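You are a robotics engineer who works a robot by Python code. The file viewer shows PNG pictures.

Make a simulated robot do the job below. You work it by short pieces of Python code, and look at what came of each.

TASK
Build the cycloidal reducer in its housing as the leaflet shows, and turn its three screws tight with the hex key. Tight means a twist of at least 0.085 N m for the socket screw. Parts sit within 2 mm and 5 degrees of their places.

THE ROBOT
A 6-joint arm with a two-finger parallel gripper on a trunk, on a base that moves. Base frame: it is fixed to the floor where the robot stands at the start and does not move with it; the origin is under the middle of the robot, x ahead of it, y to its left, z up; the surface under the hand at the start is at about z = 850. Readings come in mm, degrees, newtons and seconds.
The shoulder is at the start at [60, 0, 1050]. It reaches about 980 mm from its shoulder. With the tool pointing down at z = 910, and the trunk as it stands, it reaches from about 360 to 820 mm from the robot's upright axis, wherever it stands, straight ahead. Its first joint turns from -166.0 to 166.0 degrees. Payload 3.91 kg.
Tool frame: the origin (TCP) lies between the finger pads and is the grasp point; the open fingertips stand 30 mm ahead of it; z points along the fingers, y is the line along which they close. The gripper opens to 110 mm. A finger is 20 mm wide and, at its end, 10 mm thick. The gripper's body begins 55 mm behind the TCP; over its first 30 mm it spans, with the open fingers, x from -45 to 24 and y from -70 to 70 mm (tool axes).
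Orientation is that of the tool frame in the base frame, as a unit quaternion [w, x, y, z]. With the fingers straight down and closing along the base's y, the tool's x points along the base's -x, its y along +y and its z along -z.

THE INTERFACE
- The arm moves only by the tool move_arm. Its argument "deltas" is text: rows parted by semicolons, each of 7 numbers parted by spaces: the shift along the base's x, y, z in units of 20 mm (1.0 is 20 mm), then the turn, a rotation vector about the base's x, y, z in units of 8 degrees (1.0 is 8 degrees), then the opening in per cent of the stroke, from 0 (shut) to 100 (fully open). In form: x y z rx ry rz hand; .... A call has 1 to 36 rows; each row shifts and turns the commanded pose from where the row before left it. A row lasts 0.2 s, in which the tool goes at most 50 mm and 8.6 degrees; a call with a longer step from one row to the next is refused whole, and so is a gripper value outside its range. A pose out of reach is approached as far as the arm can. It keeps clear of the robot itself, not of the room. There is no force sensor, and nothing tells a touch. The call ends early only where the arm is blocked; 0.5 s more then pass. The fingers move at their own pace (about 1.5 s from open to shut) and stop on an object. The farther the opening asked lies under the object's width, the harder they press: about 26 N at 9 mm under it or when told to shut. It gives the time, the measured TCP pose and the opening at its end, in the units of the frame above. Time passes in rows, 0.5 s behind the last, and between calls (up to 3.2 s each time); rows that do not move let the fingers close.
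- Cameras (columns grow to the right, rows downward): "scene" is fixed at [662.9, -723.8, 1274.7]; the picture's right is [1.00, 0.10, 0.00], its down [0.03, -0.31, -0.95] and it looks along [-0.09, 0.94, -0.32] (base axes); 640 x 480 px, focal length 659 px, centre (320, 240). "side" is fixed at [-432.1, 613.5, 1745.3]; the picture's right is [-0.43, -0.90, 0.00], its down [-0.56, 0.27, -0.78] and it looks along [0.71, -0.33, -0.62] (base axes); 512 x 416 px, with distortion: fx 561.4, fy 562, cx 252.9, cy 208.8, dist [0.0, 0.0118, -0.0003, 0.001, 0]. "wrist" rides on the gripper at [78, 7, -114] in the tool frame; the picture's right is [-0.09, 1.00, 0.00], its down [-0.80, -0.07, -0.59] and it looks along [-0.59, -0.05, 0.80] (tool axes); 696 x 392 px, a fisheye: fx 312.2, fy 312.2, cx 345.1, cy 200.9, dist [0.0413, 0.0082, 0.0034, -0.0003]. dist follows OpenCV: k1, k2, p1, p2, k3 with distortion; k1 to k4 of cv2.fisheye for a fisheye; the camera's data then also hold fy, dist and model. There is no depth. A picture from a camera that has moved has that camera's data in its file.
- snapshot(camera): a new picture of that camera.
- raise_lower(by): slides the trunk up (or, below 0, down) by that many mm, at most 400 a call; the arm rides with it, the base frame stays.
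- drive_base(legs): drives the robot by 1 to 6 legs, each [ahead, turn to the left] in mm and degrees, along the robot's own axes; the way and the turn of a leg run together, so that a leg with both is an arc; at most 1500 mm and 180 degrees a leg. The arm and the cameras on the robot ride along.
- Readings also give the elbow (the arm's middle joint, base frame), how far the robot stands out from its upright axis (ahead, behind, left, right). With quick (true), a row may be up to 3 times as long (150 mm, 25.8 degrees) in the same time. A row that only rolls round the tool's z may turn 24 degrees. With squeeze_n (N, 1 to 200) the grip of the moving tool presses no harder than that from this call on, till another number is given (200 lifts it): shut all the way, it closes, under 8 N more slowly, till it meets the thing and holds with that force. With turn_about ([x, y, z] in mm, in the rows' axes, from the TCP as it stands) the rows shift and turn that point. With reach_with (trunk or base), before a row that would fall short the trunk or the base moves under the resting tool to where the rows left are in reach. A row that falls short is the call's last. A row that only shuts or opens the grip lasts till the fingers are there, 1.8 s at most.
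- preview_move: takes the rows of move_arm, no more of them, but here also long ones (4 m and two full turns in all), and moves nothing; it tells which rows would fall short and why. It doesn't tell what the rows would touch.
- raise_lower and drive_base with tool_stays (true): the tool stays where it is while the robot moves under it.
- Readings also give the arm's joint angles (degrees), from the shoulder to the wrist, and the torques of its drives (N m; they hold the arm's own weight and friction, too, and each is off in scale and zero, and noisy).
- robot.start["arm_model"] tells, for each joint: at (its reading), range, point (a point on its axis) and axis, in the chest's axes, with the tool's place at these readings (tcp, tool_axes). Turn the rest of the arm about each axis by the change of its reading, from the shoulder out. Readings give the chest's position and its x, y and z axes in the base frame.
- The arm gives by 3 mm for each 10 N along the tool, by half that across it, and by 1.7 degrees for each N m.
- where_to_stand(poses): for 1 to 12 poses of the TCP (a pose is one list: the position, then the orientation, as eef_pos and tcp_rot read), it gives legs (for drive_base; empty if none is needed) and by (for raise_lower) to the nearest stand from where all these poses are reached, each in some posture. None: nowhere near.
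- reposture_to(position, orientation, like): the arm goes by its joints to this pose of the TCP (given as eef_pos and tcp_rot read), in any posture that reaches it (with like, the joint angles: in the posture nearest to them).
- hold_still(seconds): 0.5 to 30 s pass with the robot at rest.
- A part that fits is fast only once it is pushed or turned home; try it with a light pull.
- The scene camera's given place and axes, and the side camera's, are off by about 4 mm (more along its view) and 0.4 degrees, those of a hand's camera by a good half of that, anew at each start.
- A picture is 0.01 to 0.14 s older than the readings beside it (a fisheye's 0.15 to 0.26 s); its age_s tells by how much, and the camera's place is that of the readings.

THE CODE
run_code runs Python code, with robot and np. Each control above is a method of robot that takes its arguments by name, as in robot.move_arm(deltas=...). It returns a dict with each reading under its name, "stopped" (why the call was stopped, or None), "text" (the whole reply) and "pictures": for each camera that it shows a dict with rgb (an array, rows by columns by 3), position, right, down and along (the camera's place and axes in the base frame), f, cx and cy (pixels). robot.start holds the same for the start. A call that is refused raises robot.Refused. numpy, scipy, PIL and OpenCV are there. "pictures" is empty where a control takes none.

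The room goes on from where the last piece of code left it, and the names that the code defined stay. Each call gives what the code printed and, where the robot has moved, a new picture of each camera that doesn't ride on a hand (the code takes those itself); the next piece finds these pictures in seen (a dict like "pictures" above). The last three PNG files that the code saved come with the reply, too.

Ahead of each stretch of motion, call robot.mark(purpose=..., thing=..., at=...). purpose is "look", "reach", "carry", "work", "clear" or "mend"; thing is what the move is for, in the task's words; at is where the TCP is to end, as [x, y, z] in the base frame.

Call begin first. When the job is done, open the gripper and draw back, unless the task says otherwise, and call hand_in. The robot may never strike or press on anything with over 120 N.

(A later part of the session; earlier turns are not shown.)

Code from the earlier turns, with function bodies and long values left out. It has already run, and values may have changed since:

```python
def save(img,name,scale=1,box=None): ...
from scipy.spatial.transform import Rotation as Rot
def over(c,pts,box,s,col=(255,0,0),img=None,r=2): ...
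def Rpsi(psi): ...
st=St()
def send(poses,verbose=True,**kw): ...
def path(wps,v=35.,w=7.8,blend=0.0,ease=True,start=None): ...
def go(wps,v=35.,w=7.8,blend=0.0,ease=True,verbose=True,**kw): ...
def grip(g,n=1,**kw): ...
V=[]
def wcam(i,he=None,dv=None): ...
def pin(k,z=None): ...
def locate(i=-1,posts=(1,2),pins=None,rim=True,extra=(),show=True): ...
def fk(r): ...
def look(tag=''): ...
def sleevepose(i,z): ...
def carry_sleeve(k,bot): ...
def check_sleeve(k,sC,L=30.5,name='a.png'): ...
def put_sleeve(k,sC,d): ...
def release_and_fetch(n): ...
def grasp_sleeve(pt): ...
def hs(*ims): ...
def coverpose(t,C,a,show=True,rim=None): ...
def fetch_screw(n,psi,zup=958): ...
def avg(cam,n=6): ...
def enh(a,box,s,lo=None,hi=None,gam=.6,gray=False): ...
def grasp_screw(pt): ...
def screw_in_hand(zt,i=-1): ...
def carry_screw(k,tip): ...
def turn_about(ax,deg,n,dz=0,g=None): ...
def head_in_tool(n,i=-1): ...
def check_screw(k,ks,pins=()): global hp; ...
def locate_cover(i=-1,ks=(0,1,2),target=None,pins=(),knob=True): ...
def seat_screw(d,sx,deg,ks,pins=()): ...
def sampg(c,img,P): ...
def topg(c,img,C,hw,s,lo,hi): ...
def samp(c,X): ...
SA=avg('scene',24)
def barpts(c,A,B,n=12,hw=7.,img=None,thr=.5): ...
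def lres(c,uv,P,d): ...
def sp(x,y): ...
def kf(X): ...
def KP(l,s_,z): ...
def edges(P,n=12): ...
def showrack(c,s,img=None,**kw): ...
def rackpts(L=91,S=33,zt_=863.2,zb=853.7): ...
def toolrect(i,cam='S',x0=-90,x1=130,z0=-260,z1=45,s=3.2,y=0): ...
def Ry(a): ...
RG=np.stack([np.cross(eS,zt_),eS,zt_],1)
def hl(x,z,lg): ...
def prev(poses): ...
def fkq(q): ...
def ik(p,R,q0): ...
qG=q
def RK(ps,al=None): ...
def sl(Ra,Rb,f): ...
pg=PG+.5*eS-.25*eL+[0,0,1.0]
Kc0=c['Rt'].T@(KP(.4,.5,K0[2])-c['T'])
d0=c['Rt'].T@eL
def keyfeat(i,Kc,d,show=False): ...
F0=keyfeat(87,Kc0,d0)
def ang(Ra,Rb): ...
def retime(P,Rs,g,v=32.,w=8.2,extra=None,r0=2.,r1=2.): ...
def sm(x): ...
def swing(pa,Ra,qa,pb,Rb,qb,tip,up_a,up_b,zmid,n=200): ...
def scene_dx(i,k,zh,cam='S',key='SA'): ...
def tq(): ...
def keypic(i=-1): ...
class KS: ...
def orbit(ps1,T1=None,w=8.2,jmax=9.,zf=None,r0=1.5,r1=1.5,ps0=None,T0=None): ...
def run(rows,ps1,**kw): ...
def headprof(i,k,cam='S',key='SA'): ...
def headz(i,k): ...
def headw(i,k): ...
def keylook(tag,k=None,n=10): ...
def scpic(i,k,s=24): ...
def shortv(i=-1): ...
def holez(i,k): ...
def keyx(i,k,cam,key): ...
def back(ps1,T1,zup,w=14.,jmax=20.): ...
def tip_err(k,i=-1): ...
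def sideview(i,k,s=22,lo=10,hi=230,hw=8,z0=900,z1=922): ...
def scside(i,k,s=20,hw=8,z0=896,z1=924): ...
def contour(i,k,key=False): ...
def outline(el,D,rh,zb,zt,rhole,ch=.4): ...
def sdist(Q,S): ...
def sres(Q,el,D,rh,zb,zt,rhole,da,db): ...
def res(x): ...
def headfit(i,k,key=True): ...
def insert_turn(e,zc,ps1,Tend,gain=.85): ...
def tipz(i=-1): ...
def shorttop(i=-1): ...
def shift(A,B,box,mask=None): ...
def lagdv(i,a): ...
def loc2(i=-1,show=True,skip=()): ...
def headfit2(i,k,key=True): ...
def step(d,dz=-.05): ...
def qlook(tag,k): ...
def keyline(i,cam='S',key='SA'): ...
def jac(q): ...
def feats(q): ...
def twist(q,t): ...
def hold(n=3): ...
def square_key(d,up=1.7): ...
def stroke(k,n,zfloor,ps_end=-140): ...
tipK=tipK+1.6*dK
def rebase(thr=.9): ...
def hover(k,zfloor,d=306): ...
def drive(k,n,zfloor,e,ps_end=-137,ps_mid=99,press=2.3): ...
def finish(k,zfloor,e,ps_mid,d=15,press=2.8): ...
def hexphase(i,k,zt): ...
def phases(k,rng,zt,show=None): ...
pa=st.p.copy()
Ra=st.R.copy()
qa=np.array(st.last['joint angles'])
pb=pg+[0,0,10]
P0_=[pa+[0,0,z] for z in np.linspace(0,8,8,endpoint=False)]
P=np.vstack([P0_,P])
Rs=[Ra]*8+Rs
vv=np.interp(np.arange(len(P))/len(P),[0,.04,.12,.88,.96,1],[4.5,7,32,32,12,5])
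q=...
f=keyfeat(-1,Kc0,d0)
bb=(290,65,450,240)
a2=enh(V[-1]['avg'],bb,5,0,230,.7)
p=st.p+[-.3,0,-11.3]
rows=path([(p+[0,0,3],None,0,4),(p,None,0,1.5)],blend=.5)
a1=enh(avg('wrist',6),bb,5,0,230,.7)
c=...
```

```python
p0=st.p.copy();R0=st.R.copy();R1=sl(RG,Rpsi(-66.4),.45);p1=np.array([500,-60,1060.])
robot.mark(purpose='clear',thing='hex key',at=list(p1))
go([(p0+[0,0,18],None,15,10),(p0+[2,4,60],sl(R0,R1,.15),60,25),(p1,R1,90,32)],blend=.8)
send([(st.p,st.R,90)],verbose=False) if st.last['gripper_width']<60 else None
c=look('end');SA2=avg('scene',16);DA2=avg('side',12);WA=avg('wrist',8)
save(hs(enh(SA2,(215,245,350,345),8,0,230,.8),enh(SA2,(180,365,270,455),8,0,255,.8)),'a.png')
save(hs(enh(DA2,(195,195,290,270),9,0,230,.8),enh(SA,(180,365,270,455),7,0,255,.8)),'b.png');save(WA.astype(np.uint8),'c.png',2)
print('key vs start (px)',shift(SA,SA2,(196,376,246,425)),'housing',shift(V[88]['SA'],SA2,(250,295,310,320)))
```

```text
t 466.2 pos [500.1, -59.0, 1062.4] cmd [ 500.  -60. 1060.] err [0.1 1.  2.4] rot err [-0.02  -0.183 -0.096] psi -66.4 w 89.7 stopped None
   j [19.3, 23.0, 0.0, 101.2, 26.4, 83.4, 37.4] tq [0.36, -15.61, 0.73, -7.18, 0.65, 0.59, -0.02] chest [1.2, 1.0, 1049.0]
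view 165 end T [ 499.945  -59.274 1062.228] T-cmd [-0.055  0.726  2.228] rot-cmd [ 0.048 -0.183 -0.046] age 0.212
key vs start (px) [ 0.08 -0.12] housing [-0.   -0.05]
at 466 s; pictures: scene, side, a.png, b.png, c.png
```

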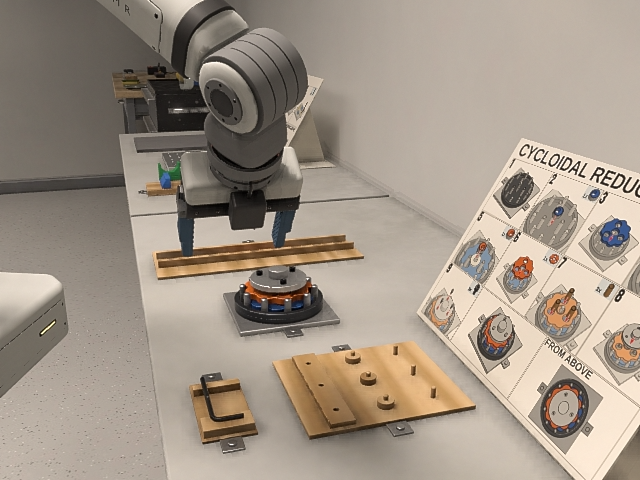

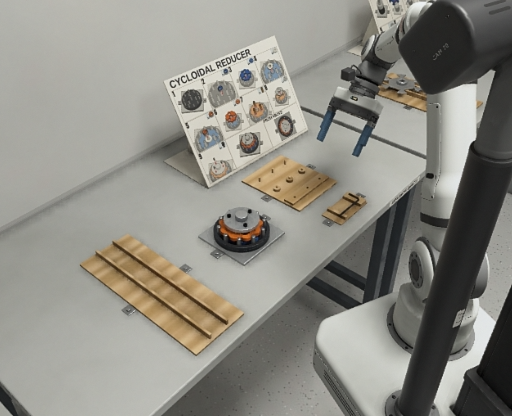

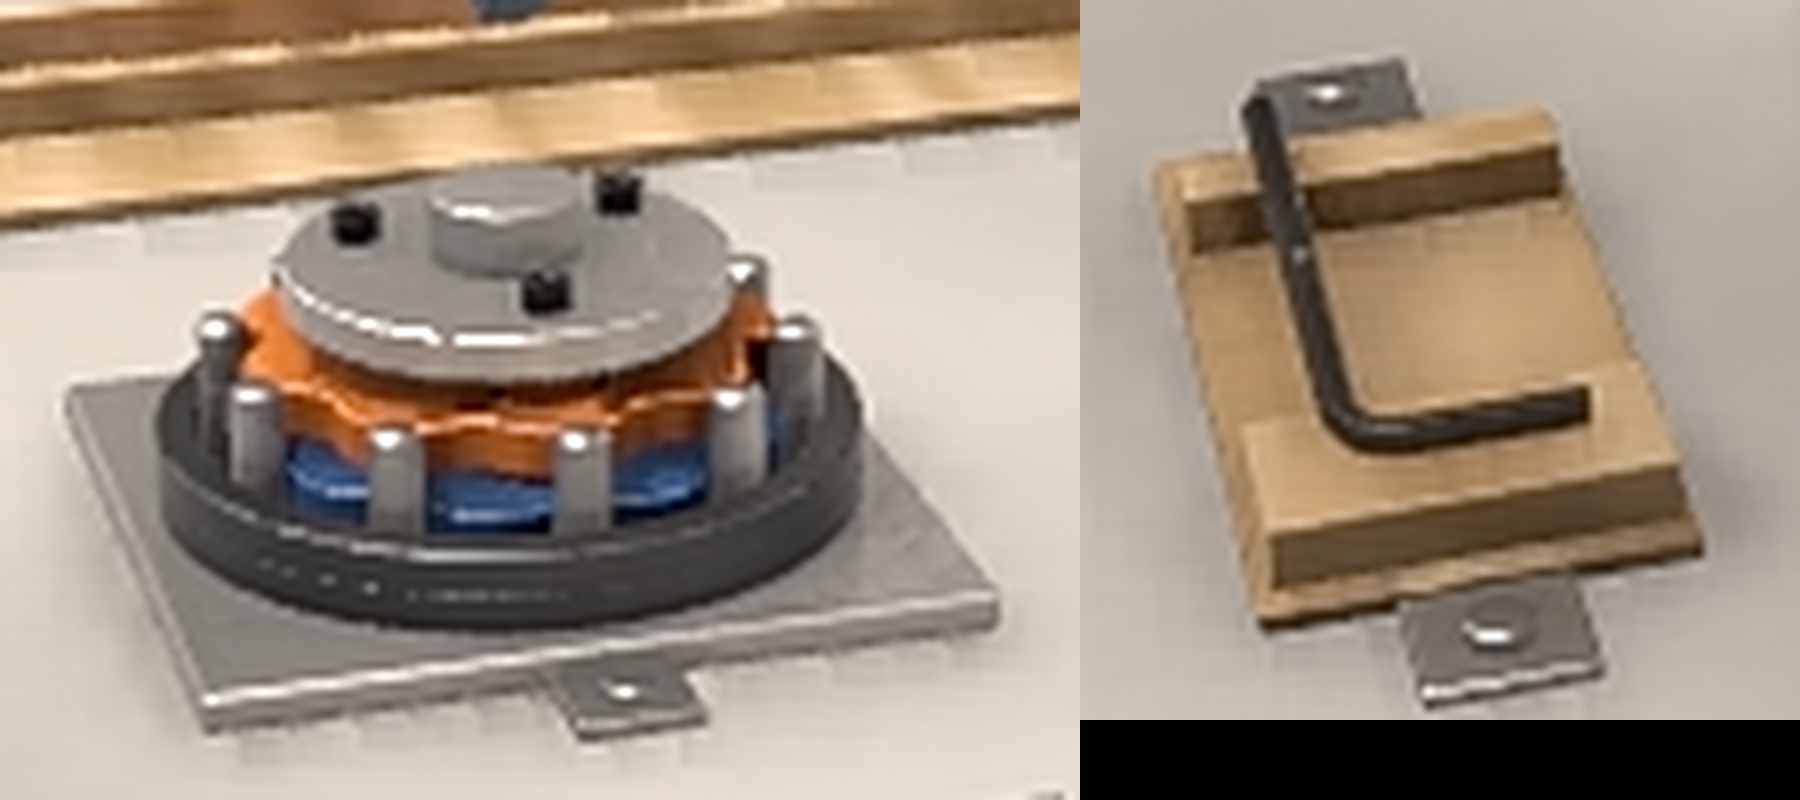

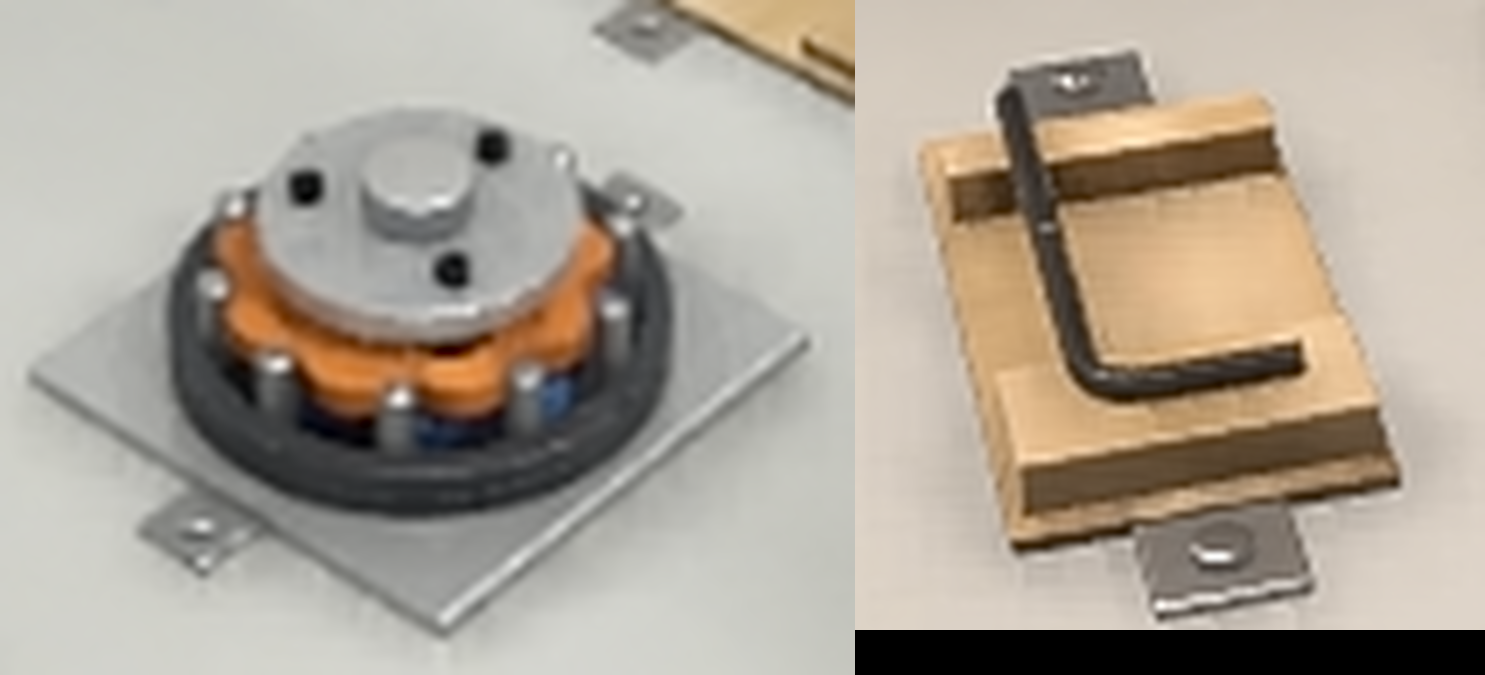

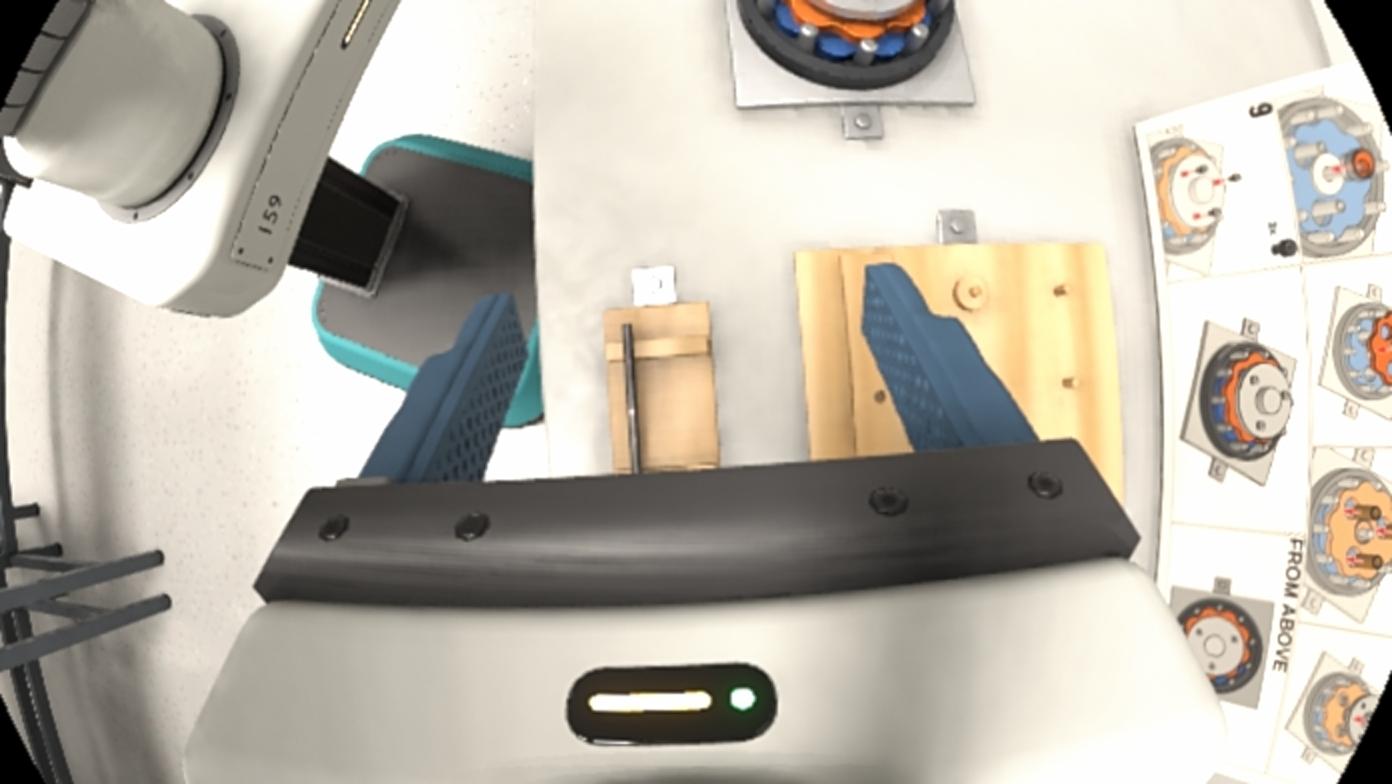

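Request:
hand_in()

```text
Handed in.
```

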